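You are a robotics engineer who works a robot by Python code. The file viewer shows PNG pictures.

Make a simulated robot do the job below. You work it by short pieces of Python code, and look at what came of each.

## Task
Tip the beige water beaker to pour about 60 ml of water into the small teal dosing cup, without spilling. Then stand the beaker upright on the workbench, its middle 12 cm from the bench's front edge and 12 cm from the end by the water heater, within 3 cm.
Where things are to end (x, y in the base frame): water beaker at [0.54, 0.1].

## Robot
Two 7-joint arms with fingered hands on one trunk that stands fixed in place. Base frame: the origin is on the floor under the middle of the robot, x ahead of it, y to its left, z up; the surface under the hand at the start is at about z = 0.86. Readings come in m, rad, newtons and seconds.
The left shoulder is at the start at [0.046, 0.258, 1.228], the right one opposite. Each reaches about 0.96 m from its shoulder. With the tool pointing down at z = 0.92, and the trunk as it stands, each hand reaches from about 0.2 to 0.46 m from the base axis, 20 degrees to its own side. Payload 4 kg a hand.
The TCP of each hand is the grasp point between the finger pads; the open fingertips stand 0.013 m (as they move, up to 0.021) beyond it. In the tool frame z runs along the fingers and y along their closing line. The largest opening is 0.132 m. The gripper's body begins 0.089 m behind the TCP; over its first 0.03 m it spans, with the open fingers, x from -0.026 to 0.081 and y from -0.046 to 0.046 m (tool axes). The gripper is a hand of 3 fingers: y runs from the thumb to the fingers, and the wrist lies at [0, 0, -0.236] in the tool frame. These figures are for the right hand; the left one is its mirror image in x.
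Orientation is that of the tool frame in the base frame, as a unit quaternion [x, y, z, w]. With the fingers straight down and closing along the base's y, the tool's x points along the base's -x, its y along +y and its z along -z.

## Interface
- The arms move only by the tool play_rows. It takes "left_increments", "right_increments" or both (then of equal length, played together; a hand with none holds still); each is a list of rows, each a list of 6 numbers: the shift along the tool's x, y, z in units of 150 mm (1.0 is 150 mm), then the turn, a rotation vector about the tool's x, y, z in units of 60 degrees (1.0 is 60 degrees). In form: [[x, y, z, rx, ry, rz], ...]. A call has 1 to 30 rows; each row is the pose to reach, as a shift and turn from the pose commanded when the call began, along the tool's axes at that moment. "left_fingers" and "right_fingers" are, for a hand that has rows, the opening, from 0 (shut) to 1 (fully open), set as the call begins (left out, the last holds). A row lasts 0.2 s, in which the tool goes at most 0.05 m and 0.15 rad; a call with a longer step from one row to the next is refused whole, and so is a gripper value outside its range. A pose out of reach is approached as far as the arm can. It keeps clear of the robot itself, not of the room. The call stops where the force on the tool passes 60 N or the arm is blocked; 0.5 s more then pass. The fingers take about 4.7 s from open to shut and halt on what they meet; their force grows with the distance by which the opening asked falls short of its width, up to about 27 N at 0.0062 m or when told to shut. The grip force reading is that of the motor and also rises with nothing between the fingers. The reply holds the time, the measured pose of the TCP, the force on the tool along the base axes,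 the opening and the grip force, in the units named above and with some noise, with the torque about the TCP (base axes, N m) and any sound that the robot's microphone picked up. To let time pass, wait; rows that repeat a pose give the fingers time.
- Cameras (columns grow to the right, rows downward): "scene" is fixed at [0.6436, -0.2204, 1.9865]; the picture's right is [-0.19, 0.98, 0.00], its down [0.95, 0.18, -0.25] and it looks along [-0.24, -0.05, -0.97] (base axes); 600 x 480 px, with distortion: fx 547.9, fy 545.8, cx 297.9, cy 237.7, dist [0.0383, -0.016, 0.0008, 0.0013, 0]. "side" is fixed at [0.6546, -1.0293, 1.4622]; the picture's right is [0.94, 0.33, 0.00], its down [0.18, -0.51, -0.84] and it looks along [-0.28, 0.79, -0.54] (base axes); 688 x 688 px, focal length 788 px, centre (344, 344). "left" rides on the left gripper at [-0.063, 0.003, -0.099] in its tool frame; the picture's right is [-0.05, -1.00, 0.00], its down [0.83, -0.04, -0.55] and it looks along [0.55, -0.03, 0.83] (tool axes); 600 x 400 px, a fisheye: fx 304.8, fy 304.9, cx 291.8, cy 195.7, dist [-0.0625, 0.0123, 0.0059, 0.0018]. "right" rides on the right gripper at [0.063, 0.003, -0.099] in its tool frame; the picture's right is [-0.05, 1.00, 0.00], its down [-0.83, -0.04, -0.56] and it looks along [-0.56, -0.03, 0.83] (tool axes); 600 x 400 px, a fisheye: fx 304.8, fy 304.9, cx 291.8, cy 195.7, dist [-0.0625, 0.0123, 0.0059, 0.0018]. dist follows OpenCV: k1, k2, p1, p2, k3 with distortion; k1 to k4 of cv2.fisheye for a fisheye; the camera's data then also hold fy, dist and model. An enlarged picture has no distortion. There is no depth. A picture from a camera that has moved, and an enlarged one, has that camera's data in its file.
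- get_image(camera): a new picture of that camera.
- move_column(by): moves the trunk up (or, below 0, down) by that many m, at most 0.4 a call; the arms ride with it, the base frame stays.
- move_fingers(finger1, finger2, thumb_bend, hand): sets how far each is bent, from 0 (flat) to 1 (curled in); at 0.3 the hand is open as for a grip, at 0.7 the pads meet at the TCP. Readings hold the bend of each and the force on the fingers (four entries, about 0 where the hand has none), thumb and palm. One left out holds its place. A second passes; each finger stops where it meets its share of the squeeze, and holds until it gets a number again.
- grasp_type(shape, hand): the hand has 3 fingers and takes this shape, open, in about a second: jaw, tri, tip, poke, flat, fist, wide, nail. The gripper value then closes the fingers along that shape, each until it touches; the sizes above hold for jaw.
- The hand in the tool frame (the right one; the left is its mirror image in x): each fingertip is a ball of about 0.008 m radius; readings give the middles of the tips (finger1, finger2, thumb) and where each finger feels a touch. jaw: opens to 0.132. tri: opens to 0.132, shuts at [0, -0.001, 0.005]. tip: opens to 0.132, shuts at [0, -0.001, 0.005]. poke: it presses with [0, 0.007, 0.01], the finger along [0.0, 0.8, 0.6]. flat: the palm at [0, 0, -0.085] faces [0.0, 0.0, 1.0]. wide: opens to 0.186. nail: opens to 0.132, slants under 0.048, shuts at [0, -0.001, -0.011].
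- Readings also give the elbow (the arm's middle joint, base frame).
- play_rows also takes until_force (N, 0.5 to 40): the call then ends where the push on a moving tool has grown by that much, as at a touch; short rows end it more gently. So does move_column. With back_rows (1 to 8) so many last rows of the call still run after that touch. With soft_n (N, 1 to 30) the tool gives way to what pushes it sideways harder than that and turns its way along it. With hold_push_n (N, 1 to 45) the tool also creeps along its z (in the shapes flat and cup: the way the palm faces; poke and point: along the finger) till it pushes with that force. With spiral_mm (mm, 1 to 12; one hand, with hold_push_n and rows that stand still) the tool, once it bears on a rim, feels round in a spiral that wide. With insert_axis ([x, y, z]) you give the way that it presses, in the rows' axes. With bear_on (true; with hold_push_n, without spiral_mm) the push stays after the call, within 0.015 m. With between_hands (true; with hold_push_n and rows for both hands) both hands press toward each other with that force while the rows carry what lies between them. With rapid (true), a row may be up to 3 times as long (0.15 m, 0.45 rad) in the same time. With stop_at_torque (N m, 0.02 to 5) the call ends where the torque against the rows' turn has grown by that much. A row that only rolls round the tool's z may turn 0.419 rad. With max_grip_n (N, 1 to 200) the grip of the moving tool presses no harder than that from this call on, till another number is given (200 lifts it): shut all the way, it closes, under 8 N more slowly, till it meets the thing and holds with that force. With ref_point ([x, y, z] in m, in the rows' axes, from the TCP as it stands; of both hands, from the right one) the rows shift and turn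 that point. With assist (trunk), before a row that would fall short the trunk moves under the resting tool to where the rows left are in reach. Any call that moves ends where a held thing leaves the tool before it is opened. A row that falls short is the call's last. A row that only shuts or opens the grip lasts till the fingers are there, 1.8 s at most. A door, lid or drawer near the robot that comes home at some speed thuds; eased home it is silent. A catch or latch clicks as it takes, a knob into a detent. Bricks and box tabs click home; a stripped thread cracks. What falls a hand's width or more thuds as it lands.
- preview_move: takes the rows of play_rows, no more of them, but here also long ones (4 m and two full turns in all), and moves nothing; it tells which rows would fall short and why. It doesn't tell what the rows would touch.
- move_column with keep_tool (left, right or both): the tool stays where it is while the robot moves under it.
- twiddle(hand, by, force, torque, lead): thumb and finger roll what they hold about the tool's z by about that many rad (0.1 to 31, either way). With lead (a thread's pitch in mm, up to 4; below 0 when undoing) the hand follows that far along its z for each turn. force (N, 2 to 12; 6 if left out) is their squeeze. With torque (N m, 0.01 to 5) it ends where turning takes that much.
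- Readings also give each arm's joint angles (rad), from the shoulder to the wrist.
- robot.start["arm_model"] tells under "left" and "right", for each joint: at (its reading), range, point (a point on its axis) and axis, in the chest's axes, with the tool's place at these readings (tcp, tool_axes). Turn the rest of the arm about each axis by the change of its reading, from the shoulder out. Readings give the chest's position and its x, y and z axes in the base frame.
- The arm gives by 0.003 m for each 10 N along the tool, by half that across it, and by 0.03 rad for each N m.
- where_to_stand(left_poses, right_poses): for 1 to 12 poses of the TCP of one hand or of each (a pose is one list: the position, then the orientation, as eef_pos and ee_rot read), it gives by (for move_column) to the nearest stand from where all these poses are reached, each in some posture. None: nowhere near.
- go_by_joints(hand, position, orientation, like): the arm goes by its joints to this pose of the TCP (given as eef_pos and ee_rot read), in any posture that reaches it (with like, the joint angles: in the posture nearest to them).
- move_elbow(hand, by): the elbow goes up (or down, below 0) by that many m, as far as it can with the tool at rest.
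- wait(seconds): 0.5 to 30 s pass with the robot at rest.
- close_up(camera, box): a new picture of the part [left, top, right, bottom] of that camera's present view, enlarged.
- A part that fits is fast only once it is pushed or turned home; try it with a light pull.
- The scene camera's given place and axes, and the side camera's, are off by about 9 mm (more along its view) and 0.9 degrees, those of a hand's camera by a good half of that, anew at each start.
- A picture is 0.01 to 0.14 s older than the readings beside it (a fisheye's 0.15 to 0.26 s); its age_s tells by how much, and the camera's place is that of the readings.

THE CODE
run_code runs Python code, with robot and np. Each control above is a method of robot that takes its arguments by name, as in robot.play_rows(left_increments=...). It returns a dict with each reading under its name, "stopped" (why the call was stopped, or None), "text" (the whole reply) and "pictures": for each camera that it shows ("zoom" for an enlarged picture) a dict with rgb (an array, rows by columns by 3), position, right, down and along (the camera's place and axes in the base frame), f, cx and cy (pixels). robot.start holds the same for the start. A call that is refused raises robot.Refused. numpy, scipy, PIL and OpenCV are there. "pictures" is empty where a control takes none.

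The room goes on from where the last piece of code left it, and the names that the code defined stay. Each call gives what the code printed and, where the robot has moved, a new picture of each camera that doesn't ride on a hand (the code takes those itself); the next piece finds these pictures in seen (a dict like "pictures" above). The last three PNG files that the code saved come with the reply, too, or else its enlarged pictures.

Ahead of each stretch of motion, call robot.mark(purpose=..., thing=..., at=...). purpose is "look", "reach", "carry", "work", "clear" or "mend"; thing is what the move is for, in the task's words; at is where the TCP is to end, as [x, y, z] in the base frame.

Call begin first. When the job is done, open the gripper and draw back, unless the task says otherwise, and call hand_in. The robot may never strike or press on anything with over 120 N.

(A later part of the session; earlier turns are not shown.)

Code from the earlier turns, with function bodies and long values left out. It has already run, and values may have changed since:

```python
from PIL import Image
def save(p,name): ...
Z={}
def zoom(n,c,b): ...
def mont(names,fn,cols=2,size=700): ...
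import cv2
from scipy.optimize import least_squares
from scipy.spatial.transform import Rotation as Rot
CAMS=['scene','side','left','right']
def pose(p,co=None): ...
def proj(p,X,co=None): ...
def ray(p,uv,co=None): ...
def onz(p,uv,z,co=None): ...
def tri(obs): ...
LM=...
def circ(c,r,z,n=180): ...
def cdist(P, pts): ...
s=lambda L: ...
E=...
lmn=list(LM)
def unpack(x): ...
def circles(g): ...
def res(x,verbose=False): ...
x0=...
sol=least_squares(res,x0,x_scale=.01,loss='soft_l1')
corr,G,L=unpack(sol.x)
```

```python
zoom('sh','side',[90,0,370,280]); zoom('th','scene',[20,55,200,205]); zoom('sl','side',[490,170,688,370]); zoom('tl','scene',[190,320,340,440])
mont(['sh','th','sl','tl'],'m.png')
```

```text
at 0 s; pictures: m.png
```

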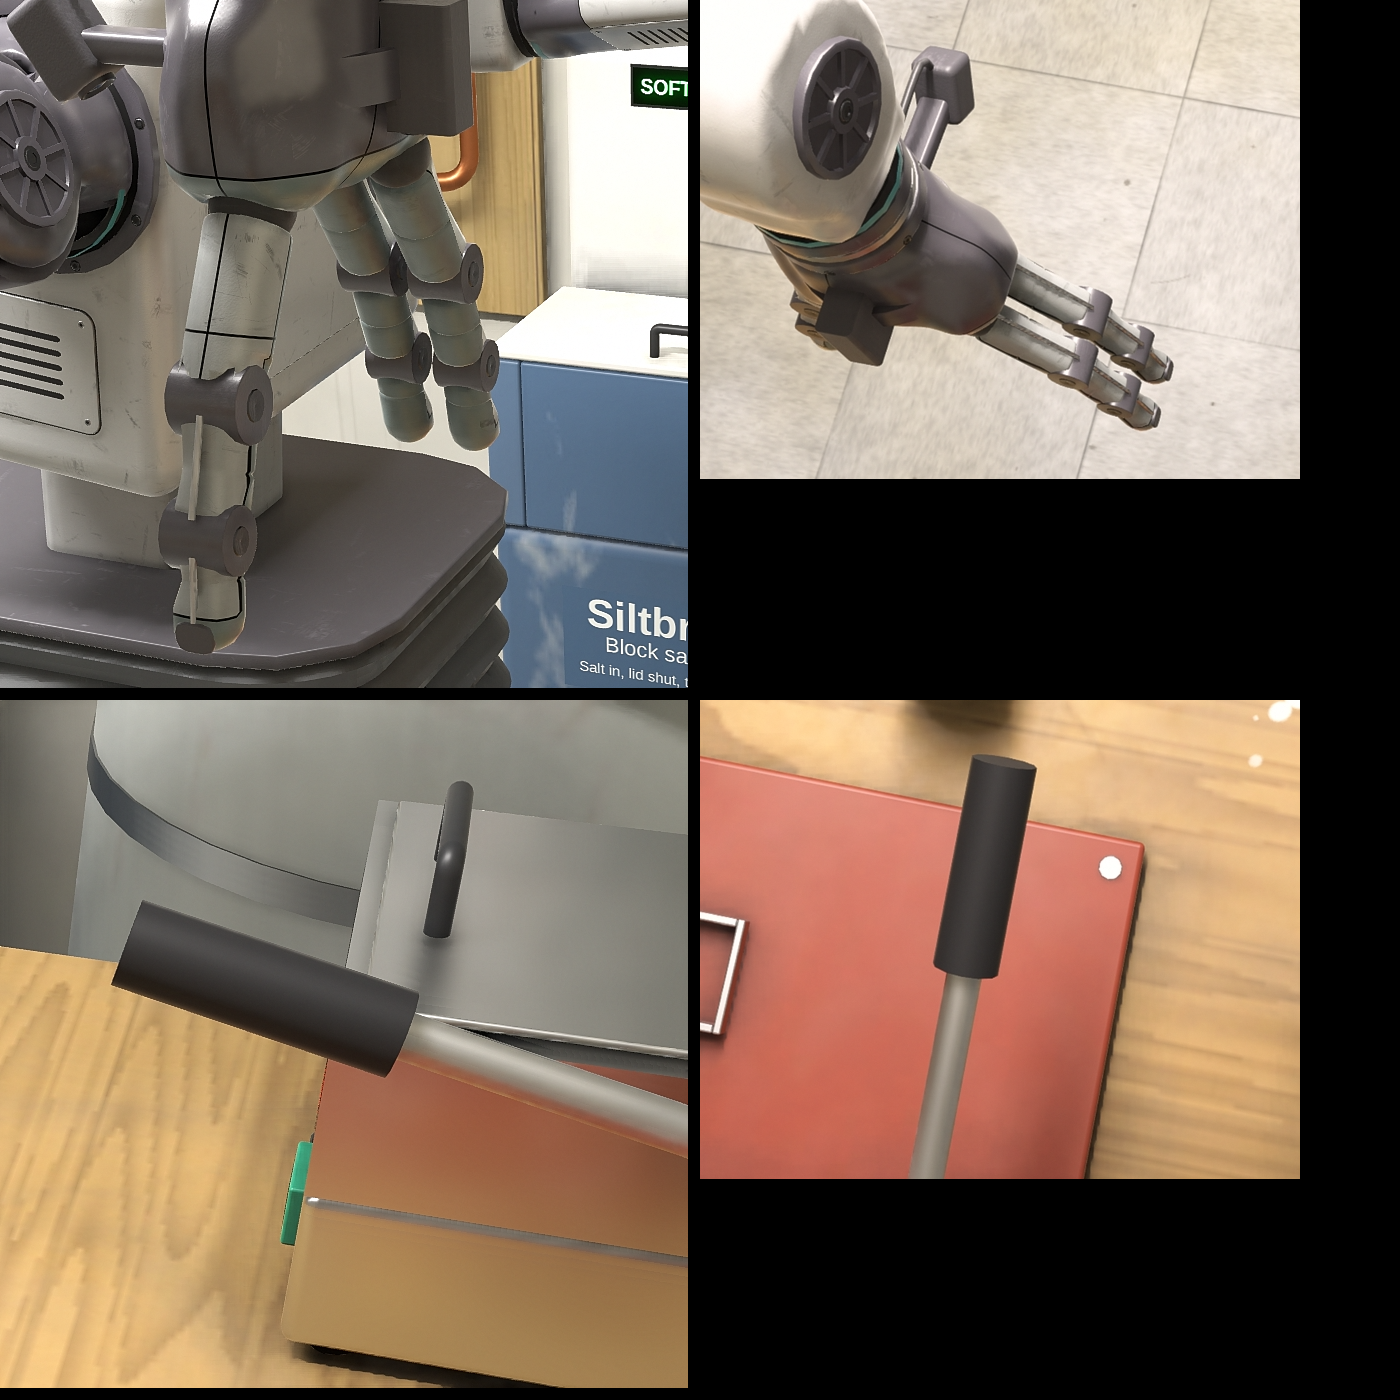

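```python
np.set_printoptions(precision=4,suppress=True,linewidth=160)
print('lever tip',*tri([('sl',(127,244)),('tl',(304,62))]))
print('lever rear',*tri([('sl',(403,335)),('tl',(266,271))]))
S=robot.start
Rr=Rot.from_quat(S['right_ee_rot']).as_matrix(); pr=np.array(S['right_eef_pos'])
def onx(n,uv,xt):
    t,d=ray(Z[n],uv); t=Rr.T@(t-pr); d=d[0]@Rr; return t+d*(xt-t[0])/d[0]
for nm,o in dict(j1=[('sh',(474,268)),('th',(370,381))],j2=[('sh',(490,361)),('th',(411,410))],tip=[('sh',(474,424)),('th',(445,414))]).items():
    X,e=tri(o); print(nm,Rr.T@(X-pr),e)
print('wheel',*tri([('scene0',(54,262)),('right0',(179,136.5))]))
print('box btn',*tri([('scene0',(389,398)),('sl',(297,480))]))
print('box corner',onz(Z['sl'],(285,640),.865), onz(Z['scene0'],[(360,396),(495,422)],.9))
print('front edge',onz(Z['scene0'],[(0,205),(200,241),(320,263)],G['zt']),onz(Z['side0'],[(445,237),(350,412),(198,682)],G['zt']))
print('end edge',onz(Z['scene0'],[(535,340),(526,475)],G['zt']),onz(Z['side0'],[(520,246)],G['zt']))
AM=S['arm_model']
def fk(q,side='right',st=None):
    st=st or S; m=AM[side]; R=np.eye(3); t=np.zeros(3); pts=[]
    for i in range(7):
        p=np.array(m['point'][i]); a=np.array(m['axis'][i]); a=a/np.linalg.norm(a)
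        pts.append(R@p+t)
        Ri=Rot.from_rotvec(a*(q[i]-m['at'][i])).as_matrix()
        t=t+R@(p-Ri@p); R=R@Ri
    C=np.array(st['chest axes']).T; c=np.array(st['chest position'])
    return C@(R@np.array(m['tcp'])+t)+c, C@R@np.array(m['tool_axes']).T, np.array(pts)@C.T+c
print(fk(S['right_joint angles']))
print(fk(S['left_joint angles'],'left'))
def ori(yaw,pitch,roll=0):
    # tool z heading yaw, pitched down by pitch, tool x up
    y,p=np.radians([yaw,pitch]); z=np.array([np.cos(y)*np.cos(p),np.sin(y)*np.cos(p),-np.sin(p)]); yy=np.array([np.sin(y),-np.cos(y),0]); x=np.cross(yy,z)
    R=np.c_[x,yy,z]
    return Rot.from_rotvec(-np.radians(roll)*np.array([np.cos(y),np.sin(y),0])).as_matrix()@R
def ik(p,R,q0,side='right',st=None,w=.02):
    rg=np.array(AM[side]['range'])
    def f(q):
        a,B,_=fk(q,side,st); return np.r_[(a-p)*10,Rot.from_matrix(B.T@R).as_rotvec()*3,w*(q-q0)]
    s=least_squares(f,np.clip(q0,rg[:,0]+.051,rg[:,1]-.051),bounds=(rg[:,0]+.05,rg[:,1]-.05)); return s.x,np.linalg.norm(s.fun[:6])
q0=np.array(S['right_joint angles'])
for yaw in(-20,0,20,40):
  for pitch in (0,15,30):
    q,e=ik(np.array([.49,-.609,.925]),ori(yaw,pitch),q0); print(yaw,pitch,q.round(2),round(e,3),fk(q)[2][[3,5]].round(2).ravel())
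```

```text
lever tip [ 0.5919 -0.2875  1.113 ] [array([0.1, 0. ]), array([ 0. , -0.1])]
lever rear [ 0.6722 -0.2869  1.0964] [array([0.7, 0.1]), array([ 0.1, -0.5])]
j1 [-0.0216  0.0627 -0.0506] [array([0.2, 0.1]), array([-0. , -0.1])]
j2 [-0.0215  0.0719 -0.0192] [array([0., 0.]), array([-0., -0.])]
tip [-0.0125  0.0787  0.005 ] [array([1.6, 0.6]), array([-0.1, -1.2])]
wheel [ 0.5124 -0.7588  0.8823] [array([-0., -0.]), array([ 0., -0.])]
box btn [ 0.6483 -0.0521  0.9112] [array([ 0. , -0.1]), array([0.4, 0.1])]
box corner [[ 0.6548 -0.0965  0.865 ]] [[ 0.6553 -0.1045  0.9   ]
 [ 0.6525  0.1491  0.9   ]]
front edge [[ 0.4114 -0.9178  0.8613]
 [ 0.4087 -0.4821  0.8613]
 [ 0.4077 -0.2247  0.8613]] [[ 0.41    0.2165  0.8613]
 [ 0.4119 -0.3023  0.8613]
 [ 0.4089 -0.6885  0.8613]]
end edge [[0.4812 0.2256 0.8613]
 [0.7358 0.2278 0.8613]] [[0.539  0.2228 0.8613]]
(array([ 0.4008, -0.5552,  1.2403]), array([[-1.    ,  0.0023,  0.0014],
       [ 0.0022,  1.    , -0.0009],
       [-0.0014, -0.0008, -1.    ]]), array([[ 0.0461, -0.1845,  1.2278],
       [ 0.0461, -0.258 ,  1.2278],
       [ 0.0336, -0.3471,  1.2756],
       [ 0.0357, -0.5566,  1.3924],
       [ 0.1466, -0.5955,  1.4292],
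       [ 0.4006, -0.555 ,  1.4766],
       [ 0.4006, -0.5551,  1.4217]]))
(array([ 0.4794, -0.0815,  1.1846]), array([[-0.9999,  0.0006,  0.0018],
       [ 0.0005,  1.    , -0.0011],
       [-0.0018, -0.001 , -0.9999]]), array([[ 0.0461,  0.1848,  1.2278],
       [ 0.0461,  0.2583,  1.2279],
       [ 0.1475,  0.2635,  1.2361],
       [ 0.3846,  0.2468,  1.2683],
       [ 0.4543,  0.157 ,  1.3159],
       [ 0.479 , -0.0811,  1.4209],
       [ 0.479 , -0.0812,  1.3659]]))
-20 0 [-0.86  2.52  0.03  2.04 -2.81  1.44  1.16] 1.542 [ 0.29 -0.46  1.36  0.35 -0.41  0.99]
-20 15 [ 2.5   2.39 -2.47  1.98 -2.81  0.34 -0.92] 0.002 [-0.1  -0.5   1.04  0.28 -0.53  0.99]
-20 30 [ 1.53  1.87 -1.8   2.02 -2.81  0.5  -0.23] 0.005 [-0.03 -0.59  1.23  0.3  -0.54  1.04]
0 0 [-0.06  1.76 -0.87  1.94  1.81  1.08  1.32] 0.001 [ 0.07 -0.6   1.26  0.25 -0.61  0.92]
0 15 [-0.09  1.96 -0.81  2.04  1.99  0.85  1.33] 0.001 [ 0.09 -0.58  1.33  0.26 -0.61  0.99]
0 30 [-0.33  2.24 -0.65  2.08  2.15  0.72  1.49] 0.001 [ 0.15 -0.54  1.4   0.29 -0.61  1.04]
20 0 [-0.07  1.69 -0.9   1.66  1.25  1.11  1.75] 0.001 [ 0.07 -0.6   1.24  0.27 -0.69  0.92]
20 15 [ 0.13  1.84 -1.05  1.79  1.22  0.83  1.82] 0.001 [ 0.06 -0.59  1.29  0.28 -0.69  0.99]
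20 30 [ 0.36  1.9  -1.17  1.84  0.95  0.5   2.08] 0.001 [ 0.04 -0.59  1.31  0.3  -0.68  1.04]
40 0 [-0.23  1.08 -0.01  1.09 -0.08  1.25  2.58] 0.0 [ 0.02 -0.56  1.07  0.31 -0.76  0.92]
40 15 [-0.4   1.13  0.22  1.2  -0.35  1.11  2.78] 0.001 [ 0.01 -0.57  1.09  0.32 -0.76  0.99]
40 30 [ 0.12  1.77 -0.93  1.46  0.39  0.89  2.44] 0.0 [ 0.06 -0.6   1.27  0.33 -0.74  1.04]
at 0 s; pictures: none, as the robot has not moved
```

```python
from scipy.spatial.transform import Slerp
def rows_from(p0,R0,poses):
    return [list(map(float,np.r_[R0.T@(p-p0)/.15,Rot.from_matrix(R0.T@R).as_rotvec()/np.radians(60)])) for p,R in poses]
def slerp(Ra,Rb,s): return Ra@Rot.from_rotvec(s*Rot.from_matrix(Ra.T@Rb).as_rotvec()).as_matrix()
B0=np.array([G['bx'],G['by'],G['zt']]); C0=np.array([G['cx'],G['cy'],G['cz']])
for yaw,pitch,pyaw,fyaw in [(20,15,10,55),(25,10,15,60),(10,15,0,50)]:
    Rg=ori(yaw,pitch); pg=B0+[0,0,.06]
    pre=pg-Rg[:,2]*.09
    P=[(pr+(pre-pr)*s,slerp(Rr,Rg,s)) for s in np.linspace(0,1,9)[1:]]+[(pg,Rg),(pg+[0,0,.04],Rg)]
    pp=np.array([.53,-.42,.965])
    P+=[(pp+[0,-.03,0],ori(pyaw,pitch,30)),(pp,ori(pyaw,pitch,72)),(pp+[0,-.03,.05],ori(pyaw,pitch,0)),(np.array([.5,-.3,1.02]),ori(30,pitch)),(np.array([.52,-.1,.96]),ori(45,pitch)),(np.array([.535,.1,.92]),ori(fyaw,pitch))]
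    P+=[(P[-1][0]-P[-1][1][:,2]*.1,P[-1][1])]
    try:
        r=robot.preview_move(right_increments=rows_from(pr,Rr,P)); print(yaw,pitch,r['text'],[k for k in r])
    except robot.Refused as e: print('ref',e)
    q=q0.copy()
    for p,R in P:
        q,e=ik(p,R,q); print('  ',p.round(2),q.round(2),round(e,3),fk(q)[2][[3,5]].round(2).ravel())
```

```text
20 15 right hand would fall short: row 16, 17 (row 16: joint 1, 2 at its end (1 is at the shoulder); short by 0.11 m and 0.105 rad; another posture of the arm reaches the last pose; with assist the robot looks for a place from which the rows are in reach)
right fingertips at the last pose, as now bent (base frame): [[0.544, -0.014, 0.957], [0.541, -0.019, 0.934], [0.42, 0.068, 0.945]] ['stopped', 'text', 'right hand would fall short', 'right fingertips at the last pose, as now bent (base frame)', 'pictures']
   [ 0.4  -0.57  1.2 ] [ 0.37  1.98 -0.21  1.42 -0.97  1.75  1.66] 0.0 [ 0.04 -0.57  1.36  0.41 -0.62  1.43]
   [ 0.4  -0.58  1.16] [ 0.49  1.92 -0.46  1.37 -0.82  1.68  1.83] 0.0 [ 0.03 -0.58  1.33  0.39 -0.68  1.38]
   [ 0.4  -0.59  1.13] [ 0.6   1.93 -0.76  1.37 -0.58  1.55  1.94] 0.0 [ 0.02 -0.58  1.33  0.37 -0.72  1.32]
   [ 0.4  -0.6   1.09] [ 0.67  1.96 -1.04  1.41 -0.31  1.41  2.01] 0.0 [ 0.   -0.58  1.32  0.33 -0.76  1.25]
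   [ 0.4  -0.61  1.05] [ 0.72  1.97 -1.29  1.48 -0.03  1.26  2.05] 0.0 [-0.01 -0.58  1.32  0.29 -0.77  1.18]
   [ 0.4  -0.62  1.02] [ 0.77  1.98 -1.5   1.58  0.26  1.12  2.06] 0.0 [-0.02 -0.58  1.31  0.25 -0.77  1.12]
   [ 0.4  -0.63  0.98] [ 0.82  1.97 -1.67  1.7   0.56  0.98  2.04] 0.0 [-0.02 -0.58  1.3   0.21 -0.75  1.06]
   [ 0.4  -0.64  0.94] [ 0.89  1.96 -1.81  1.82  0.9   0.86  1.98] 0.0 [-0.03 -0.58  1.29  0.19 -0.72  1.01]
   [ 0.48 -0.61  0.92] [ 0.95  1.78 -1.74  1.77  0.98  0.7   1.93] 0.0 [ 0.01 -0.6   1.25  0.27 -0.69  0.98]
   [ 0.48 -0.61  0.96] [ 0.95  1.86 -1.68  1.83  0.92  0.65  2.01] 0.0 [-0.01 -0.59  1.27  0.27 -0.69  1.02]
   [ 0.53 -0.45  0.96] [ 0.78  1.74 -1.23  2.3   2.54  0.63  0.  ] 0.002 [ 0.04 -0.6   1.26  0.3  -0.46  1.02]
   [ 0.53 -0.42  0.96] [ 0.74  1.6  -1.27  2.34  2.45  0.96 -0.76] 0.0 [ 0.06 -0.6   1.22  0.3  -0.4   0.98]
   [ 0.53 -0.45  1.01] [ 1.15  1.86 -1.4   2.29  2.76  0.29  0.35] 0.001 [-0.01 -0.59  1.27  0.31 -0.49  1.08]
   [ 0.5  -0.3   1.02] [ 1.08  1.78 -1.31  2.43  2.78  0.17  0.24] 0.0 [ 0.02 -0.6   1.26  0.3  -0.41  1.08]
   [ 0.52 -0.1   0.96] [ 1.53  1.18 -1.87  2.3   2.81  0.37  0.1 ] 0.001 [ 0.2  -0.56  1.2   0.36 -0.26  1.02]
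   [0.54 0.1  0.92] [ 1.51  0.56 -1.89  1.97  2.81  0.5   0.17] 0.0 [ 0.34 -0.41  1.17  0.4  -0.09  0.98]
   [0.48 0.02 0.95] [ 1.56  0.86 -1.94  2.26  2.79  0.49  0.13] 0.0 [ 0.29 -0.5   1.19  0.35 -0.17  1.01]
25 10 every row is in reach
right fingertips at the last pose, as now bent (base frame): [[0.553, -0.016, 0.949], [0.551, -0.019, 0.925], [0.422, 0.056, 0.937]] ['stopped', 'text', 'every row is in reach', 'right fingertips at the last pose, as now bent (base frame)', 'pictures']
   [ 0.4  -0.57  1.2 ] [ 0.35  1.97 -0.2   1.41 -0.97  1.76  1.64] 0.0 [ 0.05 -0.57  1.36  0.41 -0.62  1.43]
   [ 0.4  -0.58  1.16] [ 0.45  1.9  -0.41  1.34 -0.82  1.72  1.8 ] 0.0 [ 0.04 -0.58  1.33  0.4  -0.68  1.37]
   [ 0.4  -0.59  1.12] [ 0.55  1.89 -0.71  1.31 -0.58  1.62  1.9 ] 0.0 [ 0.03 -0.59  1.32  0.38 -0.74  1.31]
   [ 0.4  -0.6   1.09] [ 0.6   1.9  -0.99  1.32 -0.3   1.49  1.96] 0.0 [ 0.02 -0.59  1.31  0.34 -0.77  1.24]
   [ 0.4  -0.61  1.05] [ 0.63  1.91 -1.23  1.37 -0.    1.38  1.99] 0.0 [ 0.01 -0.59  1.31  0.3  -0.79  1.17]
   [ 0.4  -0.62  1.01] [ 0.65  1.9  -1.43  1.45  0.3   1.27  1.99] 0.0 [ 0.01 -0.59  1.3   0.26 -0.79  1.1 ]
   [ 0.4  -0.64  0.97] [ 0.66  1.88 -1.58  1.55  0.61  1.18  1.99] 0.0 [ 0.01 -0.59  1.29  0.22 -0.78  1.03]
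   [ 0.4  -0.65  0.94] [ 0.68  1.85 -1.69  1.66  0.93  1.1   1.97] 0.0 [ 0.01 -0.59  1.28  0.19 -0.74  0.98]
   [ 0.48 -0.61  0.92] [ 0.74  1.72 -1.6   1.65  0.94  0.9   1.96] 0.0 [ 0.03 -0.6   1.24  0.27 -0.71  0.96]
   [ 0.48 -0.61  0.96] [ 0.75  1.8  -1.56  1.72  0.91  0.86  2.02] 0.0 [ 0.02 -0.6   1.27  0.27 -0.71  1.  ]
   [ 0.53 -0.45  0.96] [ 0.71  1.75 -1.27  2.26  2.12  0.61  0.34] 0.001 [ 0.04 -0.6   1.26  0.3  -0.49  1.  ]
   [ 0.53 -0.42  0.96] [ 0.68  1.66 -1.27  2.3   2.18  0.82 -0.53] 0.0 [ 0.05 -0.6   1.23  0.3  -0.44  0.98]
   [ 0.53 -0.45  1.01] [ 0.93  1.85 -1.35  2.31  2.07  0.41  0.96] 0.001 [ 0.   -0.59  1.28  0.31 -0.51  1.06]
   [ 0.5  -0.3   1.02] [ 1.53  1.78 -1.83  2.46  2.4   0.21  0.49] 0.003 [ 0.   -0.6   1.23  0.3  -0.42  1.06]
   [ 0.52 -0.1   0.96] [ 1.45  1.18 -1.86  2.32  2.48  0.43  0.34] 0.0 [ 0.2  -0.56  1.18  0.36 -0.26  1.  ]
   [0.54 0.1  0.92] [ 1.4   0.61 -1.83  1.96  2.51  0.4   0.34] 0.0 [ 0.33 -0.43  1.14  0.42 -0.1   0.96]
   [0.49 0.01 0.94] [ 1.39  0.92 -1.85  2.22  2.42  0.35  0.34] 0.0 [ 0.26 -0.51  1.15  0.37 -0.19  0.98]
10 15 right hand would fall short: row 16, 17 (row 16: joint 1, 2 at its end (1 is at the shoulder); short by 0.115 m and 0.052 rad; another posture of the arm reaches the last pose; with assist the robot looks for a place from which the rows are in reach)
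right fingertips at the last pose, as now bent (base frame): [[0.534, -0.015, 0.957], [0.53, -0.02, 0.934], [0.417, 0.078, 0.945]] ['stopped', 'text', 'right hand would fall short', 'right fingertips at the last pose, as now bent (base frame)', 'pictures']
   [ 0.4  -0.57  1.2 ] [ 0.42  1.97 -0.25  1.44 -0.97  1.73  1.68] 0.0 [ 0.04 -0.57  1.36  0.4  -0.62  1.43]
   [ 0.4  -0.57  1.16] [ 0.57  1.95 -0.55  1.42 -0.78  1.62  1.85] 0.0 [ 0.02 -0.58  1.34  0.38 -0.68  1.38]
   [ 0.4  -0.58  1.13] [ 0.69  1.99 -0.87  1.45 -0.52  1.46  1.95] 0.0 [ 0.   -0.58  1.33  0.35 -0.72  1.31]
   [ 0.4  -0.59  1.09] [ 0.77  2.02 -1.16  1.52 -0.25  1.28  2.01] 0.0 [-0.02 -0.58  1.33  0.31 -0.74  1.25]
   [ 0.4  -0.6   1.05] [ 0.85  2.05 -1.42  1.63  0.02  1.11  2.04] 0.0 [-0.04 -0.57  1.33  0.26 -0.75  1.18]
   [ 0.4  -0.61  1.02] [ 0.94  2.06 -1.64  1.75  0.31  0.93  2.02] 0.0 [-0.05 -0.57  1.32  0.22 -0.74  1.11]
   [ 0.4  -0.62  0.98] [ 1.06  2.06 -1.84  1.89  0.64  0.76  1.95] 0.0 [-0.07 -0.57  1.3   0.19 -0.71  1.05]
   [ 0.4  -0.62  0.94] [ 1.24  2.07 -2.02  2.02  1.05  0.6   1.79] 0.0 [-0.09 -0.57  1.27  0.17 -0.66  1.01]
   [ 0.48 -0.61  0.92] [ 1.35  1.86 -2.03  1.93  1.28  0.48  1.63] 0.0 [-0.02 -0.59  1.24  0.26 -0.65  0.98]
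   [ 0.48 -0.61  0.96] [ 1.34  1.93 -1.93  2.    1.22  0.41  1.7 ] 0.0 [-0.05 -0.59  1.25  0.26 -0.65  1.02]
   [ 0.53 -0.45  0.96] [ 1.3   1.68 -1.69  2.32  2.77  0.81 -0.22] 0.001 [ 0.04 -0.6   1.23  0.3  -0.42  1.02]
   [ 0.53 -0.42  0.96] [ 1.25  1.51 -1.75  2.35  2.59  1.19 -0.87] 0.0 [ 0.09 -0.6   1.2   0.3  -0.36  0.98]
   [ 0.53 -0.45  1.01] [ 0.52  1.87 -0.84  2.36  2.81  0.63  0.47] 0.004 [ 0.03 -0.59  1.31  0.3  -0.45  1.08]
   [ 0.5  -0.3   1.02] [ 0.82  1.79 -1.09  2.46  2.58  0.23  0.44] 0.001 [ 0.03 -0.6   1.27  0.3  -0.41  1.08]
   [ 0.52 -0.1   0.96] [ 1.53  1.18 -1.87  2.3   2.81  0.37  0.1 ] 0.001 [ 0.2  -0.56  1.2   0.36 -0.26  1.02]
   [0.54 0.1  0.92] [ 1.59  0.5  -1.99  2.    2.81  0.68  0.28] 0.001 [ 0.36 -0.39  1.19  0.39 -0.07  0.98]
   [0.47 0.03 0.95] [ 1.65  0.77 -2.05  2.31  2.77  0.71  0.24] 0.0 [ 0.31 -0.47  1.21  0.33 -0.15  1.01]
at 0 s; pictures: scene, side
```

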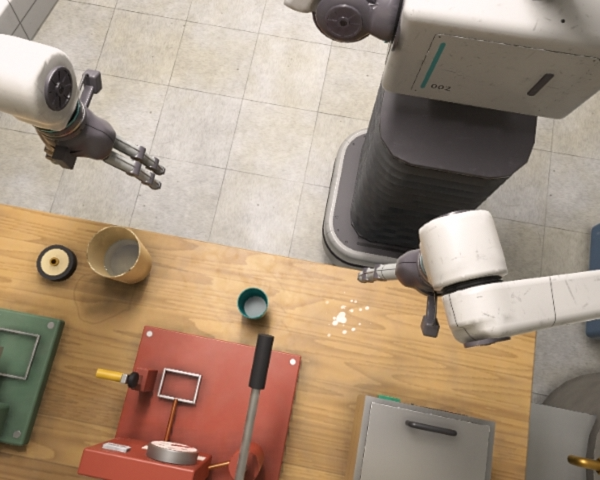

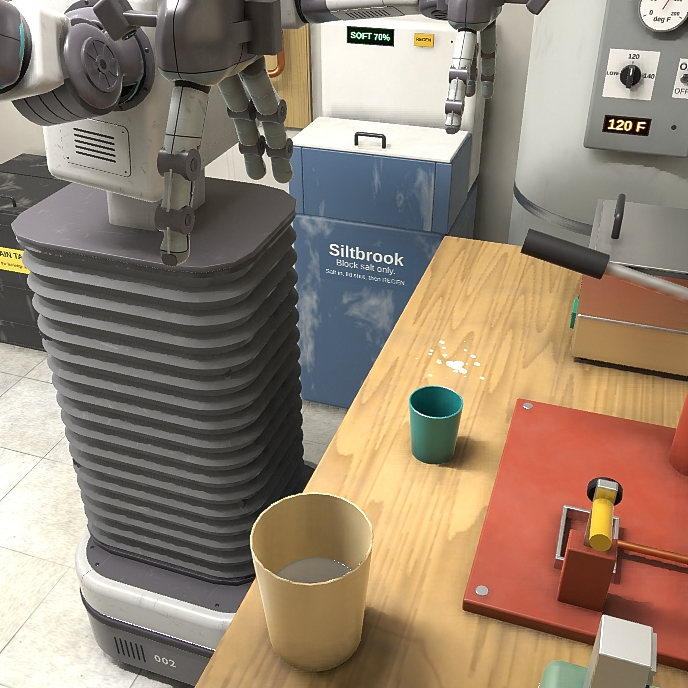

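```python
print('block',[Rr.T@(tri([('sh',a),('th',b)])[0]-pr) for a,b in [((470,128),(181,365)),((455,135),(163,357))]])
PITCH=12; GH=.056
def handpts(open_y=.074):
    P=[]
    for sx in(-.012,.012):
        for y,z in[(open_y,.007),(open_y,-.019),(.0627,-.05),(.035,-.09)]: P.append((sx,y,z))
    for y,z in[(open_y,.007),(open_y,-.019),(.0627,-.05),(.035,-.09)]: P.append((0,-y,z))
    P+=[(.075,0,-.095),(-.045,0,-.11),(0,0,-.09)]
    return np.array(P)
def dcyl(X,c,r,z0,z1):
    a=np.hypot(X[:,0]-c[0],X[:,1]-c[1])-r; b=np.maximum(z0-X[:,2],X[:,2]-z1)
    return np.hypot(np.maximum(a,0),np.maximum(b,0))+np.minimum(np.maximum(a,b),0)
def ease(n,a=.2):
    t=(np.arange(n)+.5)/n; v=np.minimum(1,np.minimum(t,1-t)/a); v=np.sin(v*np.pi/2); return np.cumsum(v)/v.sum()
Rg=ori(25,PITCH); pg=B0+[0,0,GH]+Rg[:,2]*.005
pre=pg-Rg[:,2]*.085
def bez(P,s):
    P=[np.array(p,float) for p in P]
    while len(P)>1: P=[a+(b-a)*s for a,b in zip(P[:-1],P[1:])]
    return P[0]
path=[(bez([pr,pre-Rg[:,2]*.07+[0,0,.06],pre],s),slerp(Rr,Rg,s)) for s in ease(26)]
print(Rot.from_matrix(Rr.T@Rg).as_rotvec())
print([round(dcyl(handpts()@R.T+p,B0,.05,.86,.982).min()-.01,3) for p,R in path])
for pyaw,tyaw,fyaw in[(15,35,60),(20,45,65),(25,45,70)]:
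    pp=np.array([.53,-.42,.965])
    P=path[2::3]+[path[-1],(pg,Rg),(pg+[0,0,.04],Rg),(pp+[0,-.03,0],ori(pyaw,PITCH,30)),(pp,ori(pyaw,PITCH,72)),(pp+[0,-.03,.05],ori(pyaw,PITCH,0)),(np.array([.5,-.3,1.02]),ori(tyaw,PITCH)),(np.array([.52,-.1,.96]),ori((tyaw+fyaw)/2+5,PITCH)),(np.array([.535,.1,.917]),ori(fyaw,PITCH))]
    print(pyaw,robot.preview_move(right_increments=rows_from(pr,Rr,P))['text'].split('\n')[0])
# held volume against tilt
hs=np.linspace(.0035,.12,400); ri=.0389+(.0483-.0389)*hs/.12
def Vheld(deg,head=0):
    t=np.radians(deg); # below plane: h cos t - u sin t <= .12 cos t - Rin sin t + head
    u0=ri[-1]-((.12-hs)*np.cos(t)+head)/np.sin(t); c=np.clip(u0/ri,-1,1)
    return np.sum(ri**2*(np.arccos(c)-c*np.sqrt(1-c*c)))*(hs[1]-hs[0])*1e6
print('V0',np.sum(np.pi*ri[hs<G['wz']-G['zt']]**2)*(hs[1]-hs[0])*1e6)
print([(a,round(Vheld(a))) for a in range(52,76,2)])
```

```text
block [array([-0.046 ,  0.0089, -0.1041]), array([-0.0446,  0.0013, -0.1042])]
[-1.7484  0.3846  2.1556]
[np.float64(0.237), np.float64(0.227), np.float64(0.211), np.float64(0.193), np.float64(0.175), np.float64(0.159), np.float64(0.146), np.float64(0.135), np.float64(0.127), np.float64(0.12), np.float64(0.111), np.float64(0.097), np.float64(0.083), np.float64(0.069), np.float64(0.055), np.float64(0.042), np.float64(0.031), np.float64(0.025), np.float64(0.026), np.float64(0.025), np.float64(0.028), np.float64(0.033), np.float64(0.037), np.float64(0.04), np.float64(0.041), np.float64(0.041)]
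15 every row is in reach
20 every row is in reach
25 every row is in reach
V0 230.05446909478644
[(52, 311), (54, 286), (56, 260), (58, 234), (60, 209), (62, 185), (64, 162), (66, 140), (68, 119), (70, 99), (72, 81), (74, 64)]
at 0 s; pictures: scene, side
```

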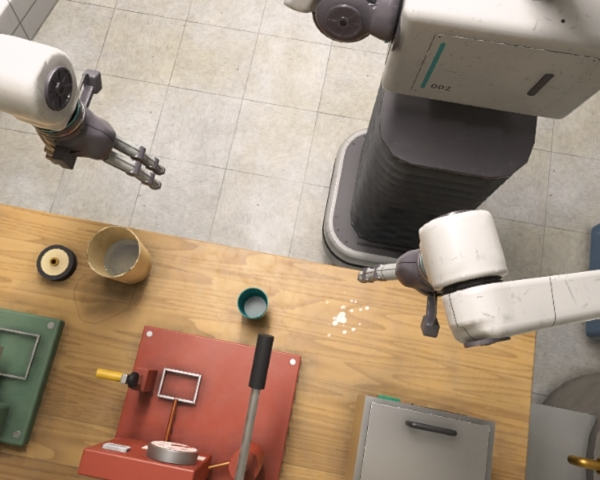

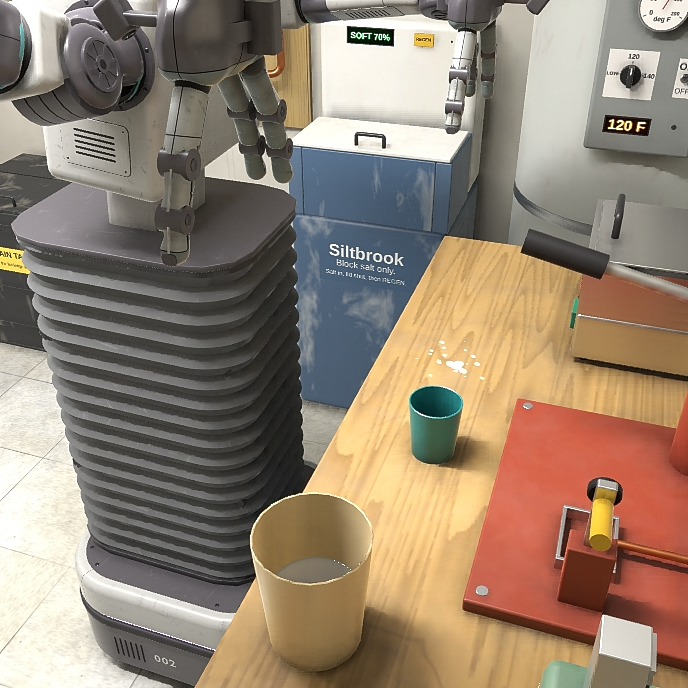

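```python
cmd=[pr.copy(),Rr.copy()]; last=None
def show(r):
    p=np.array(r['right_eef_pos']); R=Rot.from_quat(r['right_ee_rot']).as_matrix()
    print('t',r['time_s'],'stopped',r['stopped'],'pos',p,'err',p-cmd[0],'roterr deg',np.degrees(Rot.from_matrix(R@cmd[1].T).as_rotvec()).round(2))
    print('\n'.join(l for l in r['text'].split('\n') if not l.startswith('left_') or l.startswith('left_eef')))
def play(P,check=True,**kw):
    global last
    rows=rows_from(cmd[0],cmd[1],P)
    if check:
        t=robot.preview_move(right_increments=rows)['text']
        if 'every row is in reach' not in t: print('NOT PLAYED',t); return None
    last=robot.play_rows(right_increments=rows,**kw); cmd[0],cmd[1]=P[-1][0].copy(),P[-1][1].copy(); show(last); return last
def meas(r=None):
    r=r or last; return np.array(r['right_eef_pos']),Rot.from_quat(r['right_ee_rot']).as_matrix()
def img(n,c):
    Z[n]=dict(robot.get_image(camera=c)['pictures'][c],cam=c); return Z[n]
path=[(bez([pr,pre-Rg[:,2]*.09+[0,0,.06],pre],s),slerp(Rr,Rg,s)) for s in ease(26)]
robot.mark(purpose="reach",thing="beige water beaker",at=[float(v) for v in pg])
play(path)
img('r1','right'); Image.fromarray(Z['r1']['rgb']).resize((1200,800),Image.BICUBIC).save('r1.png')
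```

```text
t 6.5 stopped None pos [ 0.4133 -0.6399  0.9359] err [0.0002 0.0021 0.0019] roterr deg [-0.1   0.03 -0.1 ]
time_s: 6.5
left_eef_pos: [0.4825, -0.0842, 1.1821]
right_eef_pos: [0.4133, -0.6399, 0.9359]
right_ee_rot: [0.759, 0.168, 0.614, -0.135]
right_contact_force: [-0.1, 0.0, 0.0]
right_wrist_torque: [-0.01, 0.02, -0.03]
right_gripper_width: 0.1319
right_grasp_force: 0.1
right_shape: jaw
right_bend: [0.3, 0.3, 0.3]
right_finger forces: [0.0, 0.1, 0.0, 0.0, 0.0, 0.0]
right_fingertips: [[0.0116, 0.0739, 0.0053], [-0.0118, 0.0745, 0.0046], [-0.0007, -0.0745, 0.004]]
right_joint angles: [0.845, 1.874, -1.789, 1.702, 0.855, 0.993, 2.002]
right_elbow: [-0.0073, -0.5905, 1.2764]
right joints allow a turn about the tool's z of: [1.047, -6.109]
trunk travel left (down, up): [-0.259, 0.203]
chest position: [0.0091, -0.0027, 1.2315]
chest axes: [[0.994, 0.0003, -0.1095], [0.0, 1.0, 0.0027], [0.1095, -0.0027, 0.994]]
at 6 s; pictures: scene, side, r1.png
```

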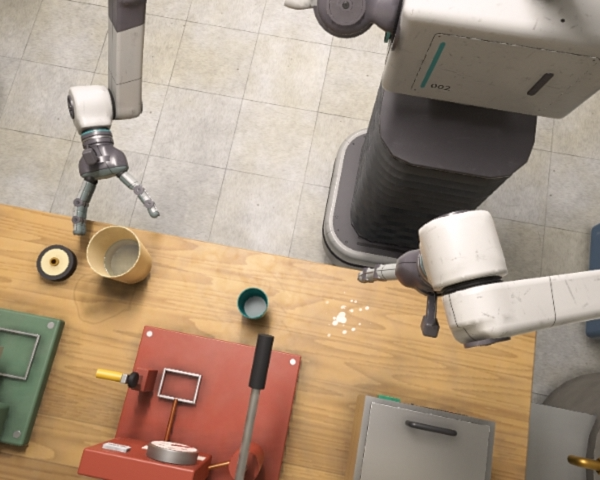

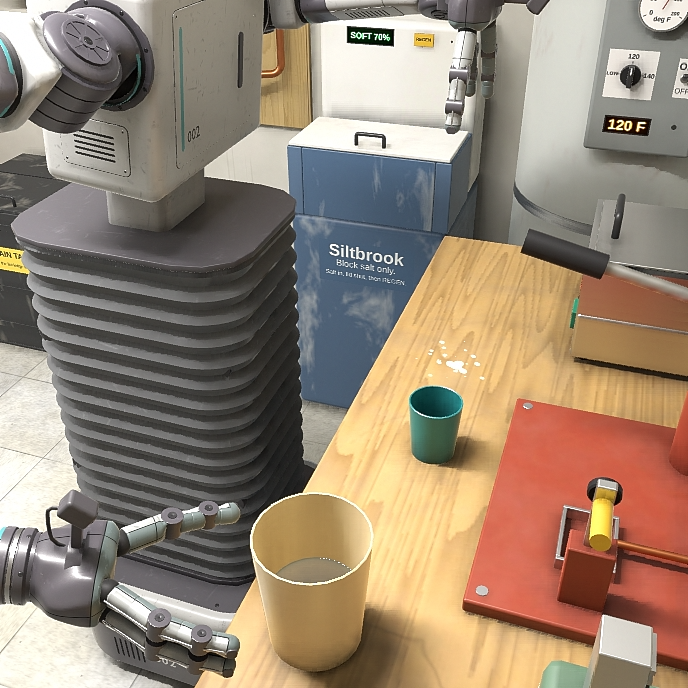

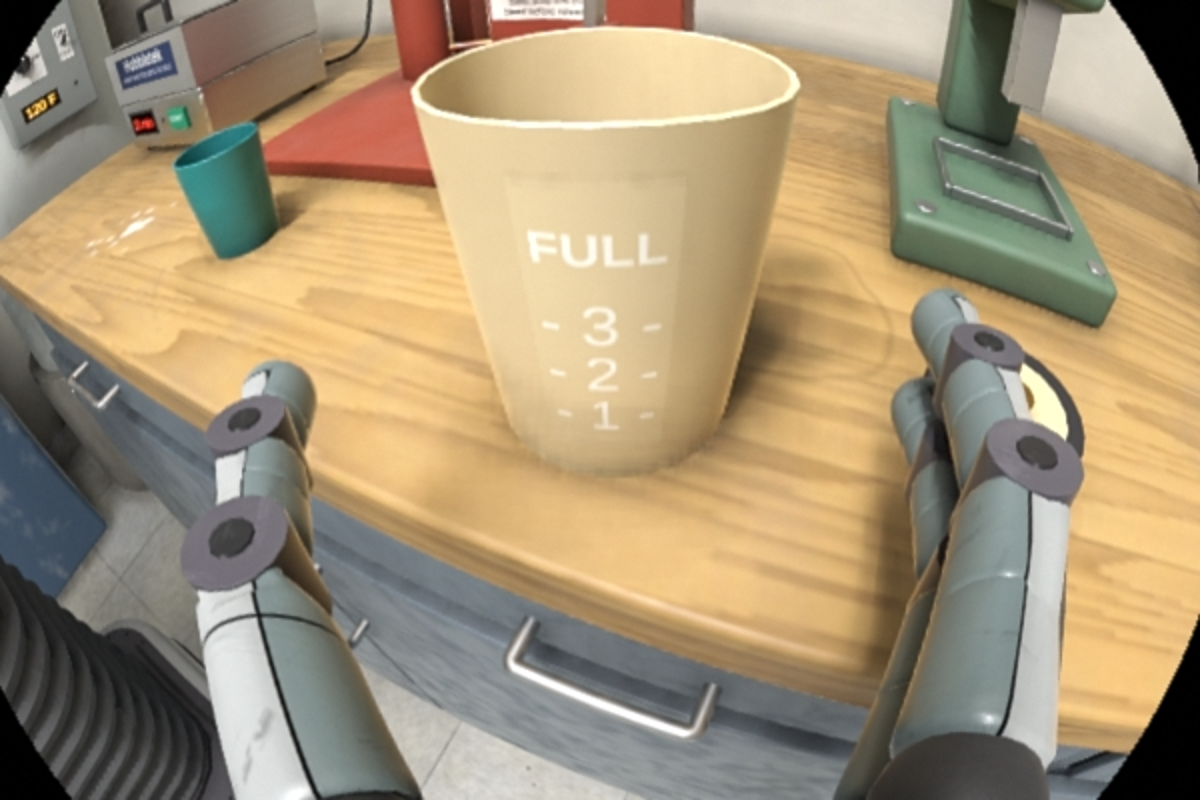

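```python
pA,RA=meas()
zoom('r1b','right',[195,5,410,245]); zoom('r1c','right',[75,50,155,135]); zoom('sf','side',[100,480,300,688]); zoom('tf','scene',[55,160,180,260])
def over(n,curves=(),pts=(),col=(255,0,0)):
    a=np.ascontiguousarray(Z[n]['rgb']).copy()
    for c in curves:
        for u in proj(Z[n],c)[::3]:
            if np.all(np.abs(u)<3000): cv2.circle(a,tuple(int(round(v)) for v in u),1,col,-1)
    for u in (proj(Z[n],np.array(pts)) if len(pts) else []): cv2.drawMarker(a,tuple(int(round(v)) for v in u),(0,0,255),cv2.MARKER_CROSS,12,1)
    return a
Cc=circles(G); cur=[circ(*Cc[k]) for k in('brim','bbot','crim','cbot')]
tips=np.array(last['right_fingertips'])@RA.T+pA
mont([over(n,cur,tips) for n in['r1b','r1c','sf','tf']],'m.png')
print(RA.T@(Z['r1']['position']-pA))
```

```text
[ 0.0613  0.003  -0.1003]
at 6 s; pictures: m.png
```

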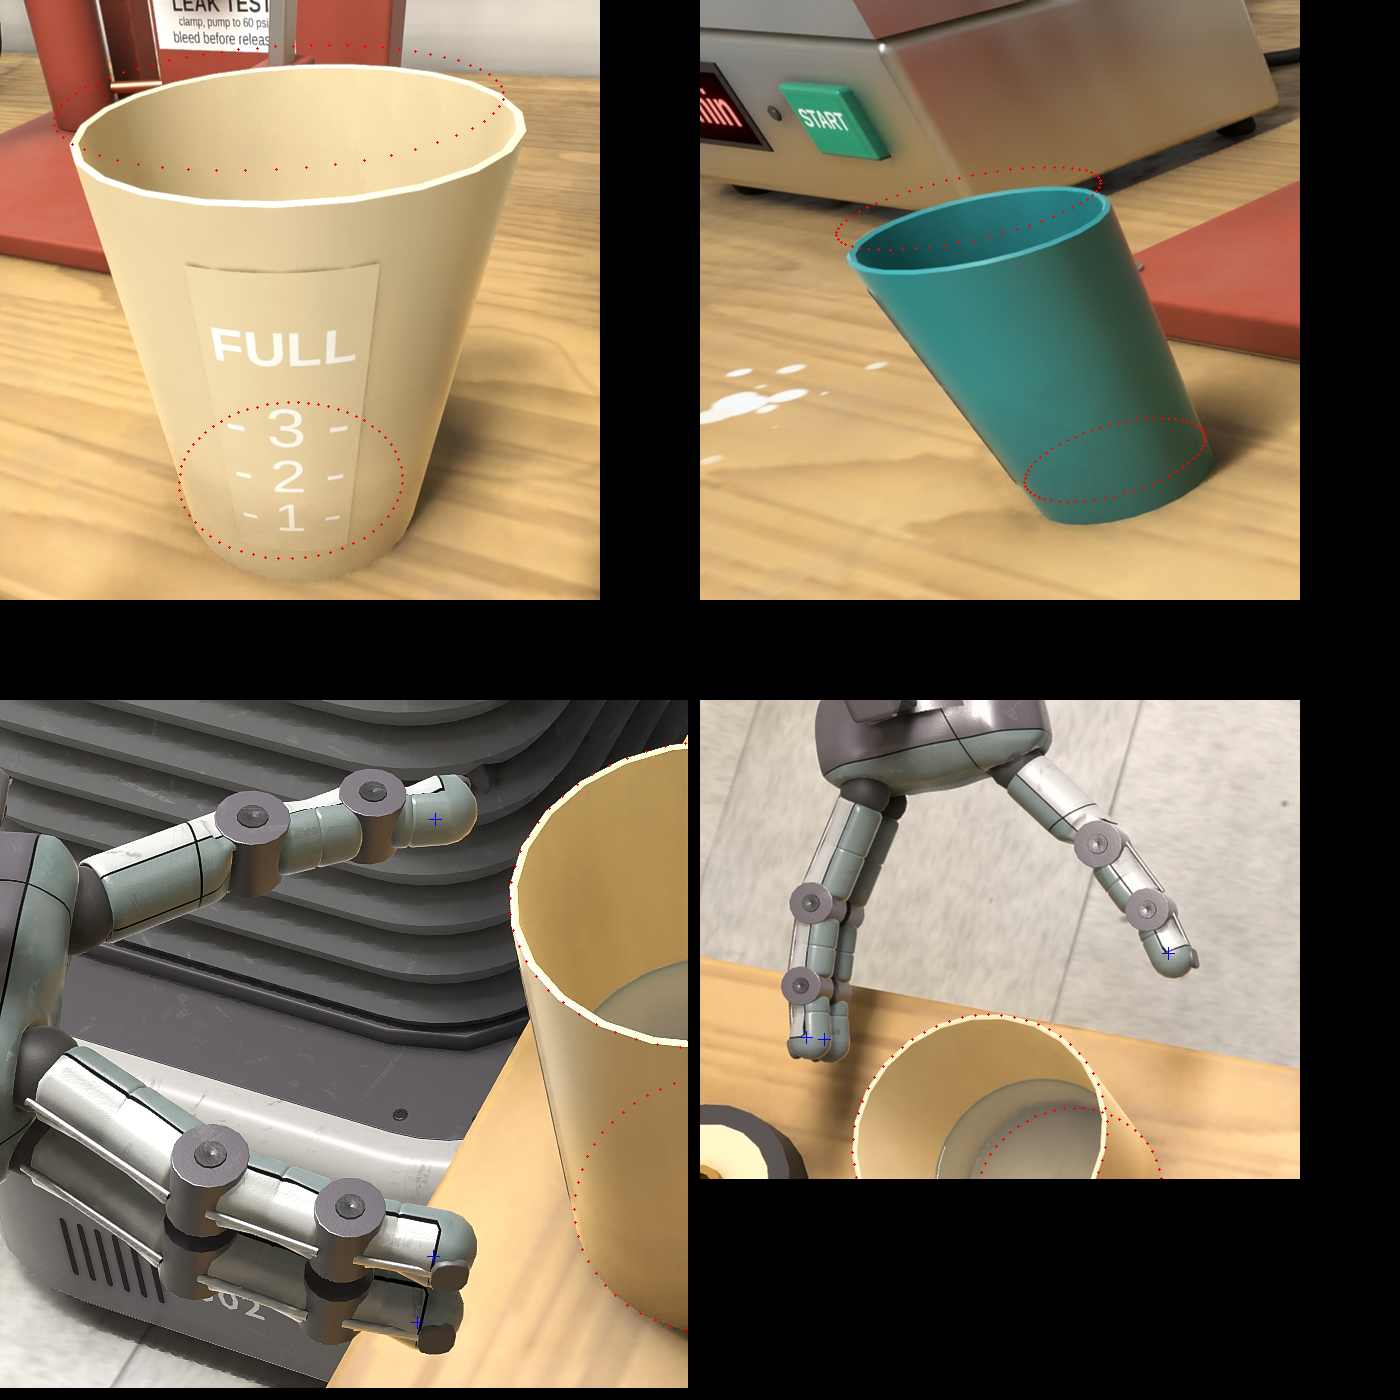

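```python
E['brim']['r1b']=[(72,152),(77,128),(103,106),(145,88),(200,74),(262,66),(325,64),(385,66),(440,73),(488,86),(519,104),(526,129),(505,156),(455,182),(378,201),(285,208),(200,205),(135,195),(88,175)]
E['bbot']['r1b']=[(200,540),(225,563),(265,578),(305,582),(350,575),(388,556),(412,525)]
E['crim']['r1c']=[(148,260),(160,242),(195,221),(245,203),(300,190),(350,185),(390,188),(410,200),(408,216),(380,236),(335,254),(280,268),(225,276),(180,275),(156,270)]
E['cbot']['r1c']=[(345,516),(380,524),(425,519),(470,503),(503,481),(514,460)]
LM.update({'tj2':[('sf',(373,91)),('tf',(447,210)),('r1',(121.5,209))],'tj1':[('sf',(252,116)),('tf',(398,144)),('r1',(115.5,269))],
'fj2':[('sf',(350,506)),('tf',(100,286)),('r1',(494,170.5))],'fj1':[('sf',(209,453)),('tf',(110,203)),('r1',(518,226))]})
LM['g1'].append(('r1',(463,103.5))); LM['b'].append(('r1c',(176,366)))
KN=[('sf',tips[2],(442,110)),('sf',tips[0],(441,546)),('tf',tips[2],(471,254)),('tf',tips[0],(110,338)),('tf',tips[1],(127,339)),('r1',tips[2],(139.5,198.5)),('r1',tips[0],(472.5,162))]
t0=np.array(S['right_fingertips'])@Rr.T+pr
KN+=[('sh',t0[1],(474,424)),('sh',t0[0],(408,417)),('th',t0[1],(443,412))]
lmn=list(LM)
def res2(x,verbose=False):
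    co,g,L=unpack(x); r=list(res(x,verbose))
    for n,X,uv in KN:
        e=proj(Z[n],X,co)[0]-uv; d=np.linalg.norm(X-Z[n]['position']); r+=list(e*d/Z[n]['f']/.0015)
        if verbose: print('kn',n,(e*d/Z[n]['f']*1000).round(1),'mm')
    return np.array(r)
x0=np.r_[sol.x[:41],np.array([tri(LM[k])[0] for k in lmn]).ravel()]
sol=least_squares(res2,x0,x_scale=.01); sol=least_squares(res2,sol.x,x_scale=.01,loss='soft_l1'); res2(sol.x,True)
corr,G,L=unpack(sol.x); print({k:round(float(v),4) for k,v in G.items()}); print({k:v.round(4) for k,v in corr.items()})
for k,X in zip(lmn,L): print(k,X,RA.T@(X-pA) if 'j' in k else '')
```

```text
a ss [-0.1 -0.1]
a ts [-0.3  0.1]
a rs [ 0.3 -0.1]
a ls [ 0.  -0.2]
b ss [-0.3  0.1]
b ts [0.2 0.1]
b rs [-0.2  0. ]
b ls [-0.3  0.2]
b r1c [ 0.5 -0.6]
c ss [0.3 0.2]
c ts [0.3 0. ]
c rs [ 0.3 -0.4]
c ls [0.4 0. ]
d ss [-0.1 -0. ]
d ts [0.  0.1]
d rs [-0.  -0.2]
d ls [ 0.  -0.1]
s2 ss [ 0.2 -0. ]
s2 ts [-0.2 -0.1]
s2 l2 [-0.4  0.4]
s1 s2 [-0.2  0.4]
s1 t2 [ 0.4 -0.1]
s1 r2 [0.3 0.4]
s1 l2 [0.9 0.6]
s1 rb [0.3 0. ]
g1 t2 [0.6 0.4]
g1 r2 [-0.6 -0.3]
g1 r1 [ 0.2 -0.8]
yel s2 [-0.6  0.3]
yel t2 [1.3 0.5]
yel r2 [-0.7  1.4]
fr s2 [-0.  0.]
fr l2 [-0. -0.]
corner left0 [ 0.6 -0.1]
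corner side0 [ 0.2 -2.6]
tj2 sf [ 0.4 -0.1]
tj2 tf [-0.4 -0.1]
tj2 r1 [-0.2  0.5]
tj1 sf [0.5 0.1]
tj1 tf [-0.6  0.1]
tj1 r1 [-0.8  0.5]
fj2 sf [0.2 0.1]
fj2 tf [ 0.3 -0.3]
fj2 r1 [ 0.3 -0.1]
fj1 sf [0.6 0. ]
fj1 tf [ 0.3 -0.6]
fj1 r1 [0.6 0.2]
brim sb 0.2 1.0
brim tb 0.2 0.8
brim rb 0.1 0.6
brim r1b -1.1 1.2
bbot sb 0.4 1.1
bbot tb -0.2 0.4
bbot rb 1.5 0.2
bbot r1b -1.7 1.2
crim sc 0.3 1.6
crim tc -0.5 0.8
crim rc 0.1 0.5
crim lc 0.1 0.4
crim r1c -1.2 1.2
cbot sc -0.6 1.0
cbot rc 0.2 0.4
cbot lc 0.3 0.5
cbot r1c 0.5 0.5
wat sb 0.1 0.8
wat tb 0.4 0.9
wat rb -0.3 0.4
bin rb 0.4 0.9
bin tb -0.4 0.7
cin tc -0.2 0.9
cin rc 0.2 0.4
kn sf [ 0.6 -0.5] mm
kn sf [ 0.7 -0.4] mm
kn tf [0.1 1.2] mm
kn tf [-0.8  1.4] mm
kn tf [-0.6  1.9] mm
kn r1 [-0.2 -0.2] mm
kn r1 [-0.1 -1.6] mm
kn sh [ 0.4 -1.9] mm
kn sh [-0.3 -1.5] mm
kn th [-1.6 -0.1] mm
{'zt': 0.8586, 'bx': 0.4821, 'by': -0.6113, 'bR': 0.0498, 'bz': 0.9792, 'br': 0.0407, 'cx': 0.5224, 'cy': -0.3408, 'cR': 0.03, 'cz': 0.9282, 'cr': 0.0247, 'wz': 0.9063, 'wr': 0.0421, 'biz': 0.8742, 'bir': 0.039, 'ciz': 0.8611, 'cir': 0.0228}
{'scene': array([-0.0103,  0.0025,  0.0051,  0.0051,  0.0017, -0.    ]), 'side': array([ 0.0028,  0.0008,  0.007 , -0.0096, -0.0038,  0.0041]), 'left': array([-0.0006,  0.0003,  0.0054, -0.0011,  0.0032,  0.0093]), 'right': array([-0.0052, -0.0049,  0.    , -0.0046, -0.0033, -0.0007])}
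a [ 0.4807 -0.1162  0.8585] 
b [ 0.5495 -0.1832  0.8588] 
c [ 0.4844 -0.1985  0.8586] 
d [ 0.5287 -0.1369  0.8587] 
s2 [ 0.6153 -0.245   0.8758] 
s1 [ 0.615  -0.5346  0.8764] 
g1 [ 0.6347 -0.7243  0.8901] 
yel [ 0.6998 -0.5696  1.0047] 
fr [ 0.6738 -0.4133  0.8878] 
corner [0.4069 0.2223 0.8585] 
tj2 [ 0.3707 -0.5818  0.9467] [ 0.0077 -0.0706 -0.0162]
tj1 [ 0.3487 -0.6067  0.9539] [ 0.0084 -0.0573 -0.0475]
fj2 [ 0.4314 -0.7085  0.9573] [ 0.0182  0.0699 -0.0166]
fj1 [ 0.3982 -0.7111  0.9649] [ 0.0192  0.0583 -0.0487]
at 6 s; pictures: none, as the robot has not moved
```

```python
B0=np.array([G['bx'],G['by'],G['zt']]); C0=np.array([G['cx'],G['cy'],G['cz']])
pg=B0+[0,0,GH]+Rg[:,2]*.009
robot.mark(purpose="reach",thing="beige water beaker",at=[float(v) for v in pg])
p0=cmd[0].copy()
r=play([(p0+(pg-p0)*s,Rg) for s in ease(7,.35)])
if r and not r['stopped'] and np.linalg.norm(r['right_contact_force'])<3:
    r=play([(pg,Rg)],check=False,right_fingers=0.0,max_grip_n=16)
zoom('g1','scene',[55,195,180,295]); zoom('g2','side',[190,470,410,688]); img('r2_','right')
mont(['g1','g2','r2_'],'m.png')
```

```text
t 8.1 stopped None pos [ 0.4904 -0.6073  0.9135] err [0.0003 0.0003 0.0007] roterr deg [-0.1   0.03 -0.1 ]
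time_s: 8.1
left_eef_pos: [0.4826, -0.0842, 1.182]
right_eef_pos: [0.4904, -0.6073, 0.9135]
right_ee_rot: [0.759, 0.168, 0.614, -0.135]
right_contact_force: [0.1, 0.8, 0.9]
right_wrist_torque: [0.0, 0.0, -0.02]
right_gripper_width: 0.1319
right_grasp_force: 0.0
right_shape: jaw
right_bend: [0.3, 0.3, 0.3]
right_finger forces: [0.0, 0.0, 0.1, 0.0, 0.0, 0.0]
right_fingertips: [[0.0116, 0.0739, 0.0053], [-0.0118, 0.0745, 0.0046], [-0.0007, -0.0745, 0.004]]
right_joint angles: [0.873, 1.726, -1.702, 1.67, 0.904, 0.836, 1.977]
right_elbow: [0.0293, -0.5998, 1.242]
right joints allow a turn about the tool's z of: [1.047, -5.061]
trunk travel left (down, up): [-0.259, 0.203]
chest position: [0.01, -0.0033, 1.2321]
chest axes: [[0.9939, 0.0002, -0.11], [0.0001, 1.0, 0.0027], [0.11, -0.0027, 0.9939]]
t 10.9 stopped None pos [ 0.49   -0.607   0.9133] err [-0.0001  0.0006  0.0005] roterr deg [-0.19  0.02 -0.17]
time_s: 10.9
left_eef_pos: [0.4826, -0.0841, 1.1821]
right_eef_pos: [0.49, -0.607, 0.9133]
right_ee_rot: [0.759, 0.168, 0.614, -0.134]
right_contact_force: [-0.8, -0.2, 0.1]
right_mean force: [0.19, -0.19, 0.02]
right_wrist_torque: [-0.02, 0.0, -0.06]
right_gripper_width: 0.0801
right_grasp_force: 16.1
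right_shape: jaw
right_bend: [0.46, 0.46, 0.45]
right_finger forces: [8.0, 8.6, 0.0, 0.0, 16.7, 0.0]
right_fingertips: [[0.0122, 0.0482, 0.0049], [-0.0124, 0.0466, 0.0053], [-0.0002, -0.0495, 0.0042]]
right_touch: [[0.0122, 0.0422, 0.0043], [-0.0102, 0.0418, 0.0037], [-0.0006, -0.0456, -0.005]]
right_joint angles: [0.873, 1.726, -1.703, 1.672, 0.906, 0.834, 1.974]
right_elbow: [0.0293, -0.5998, 1.242]
right joints allow a turn about the tool's z of: [1.047, -5.061]
trunk travel left (down, up): [-0.259, 0.203]
chest position: [0.0098, -0.0033, 1.2321]
chest axes: [[0.9939, 0.0003, -0.1098], [0.0, 1.0, 0.0027], [0.1098, -0.0027, 0.9939]]
at 11 s; pictures: scene, side, m.png
```

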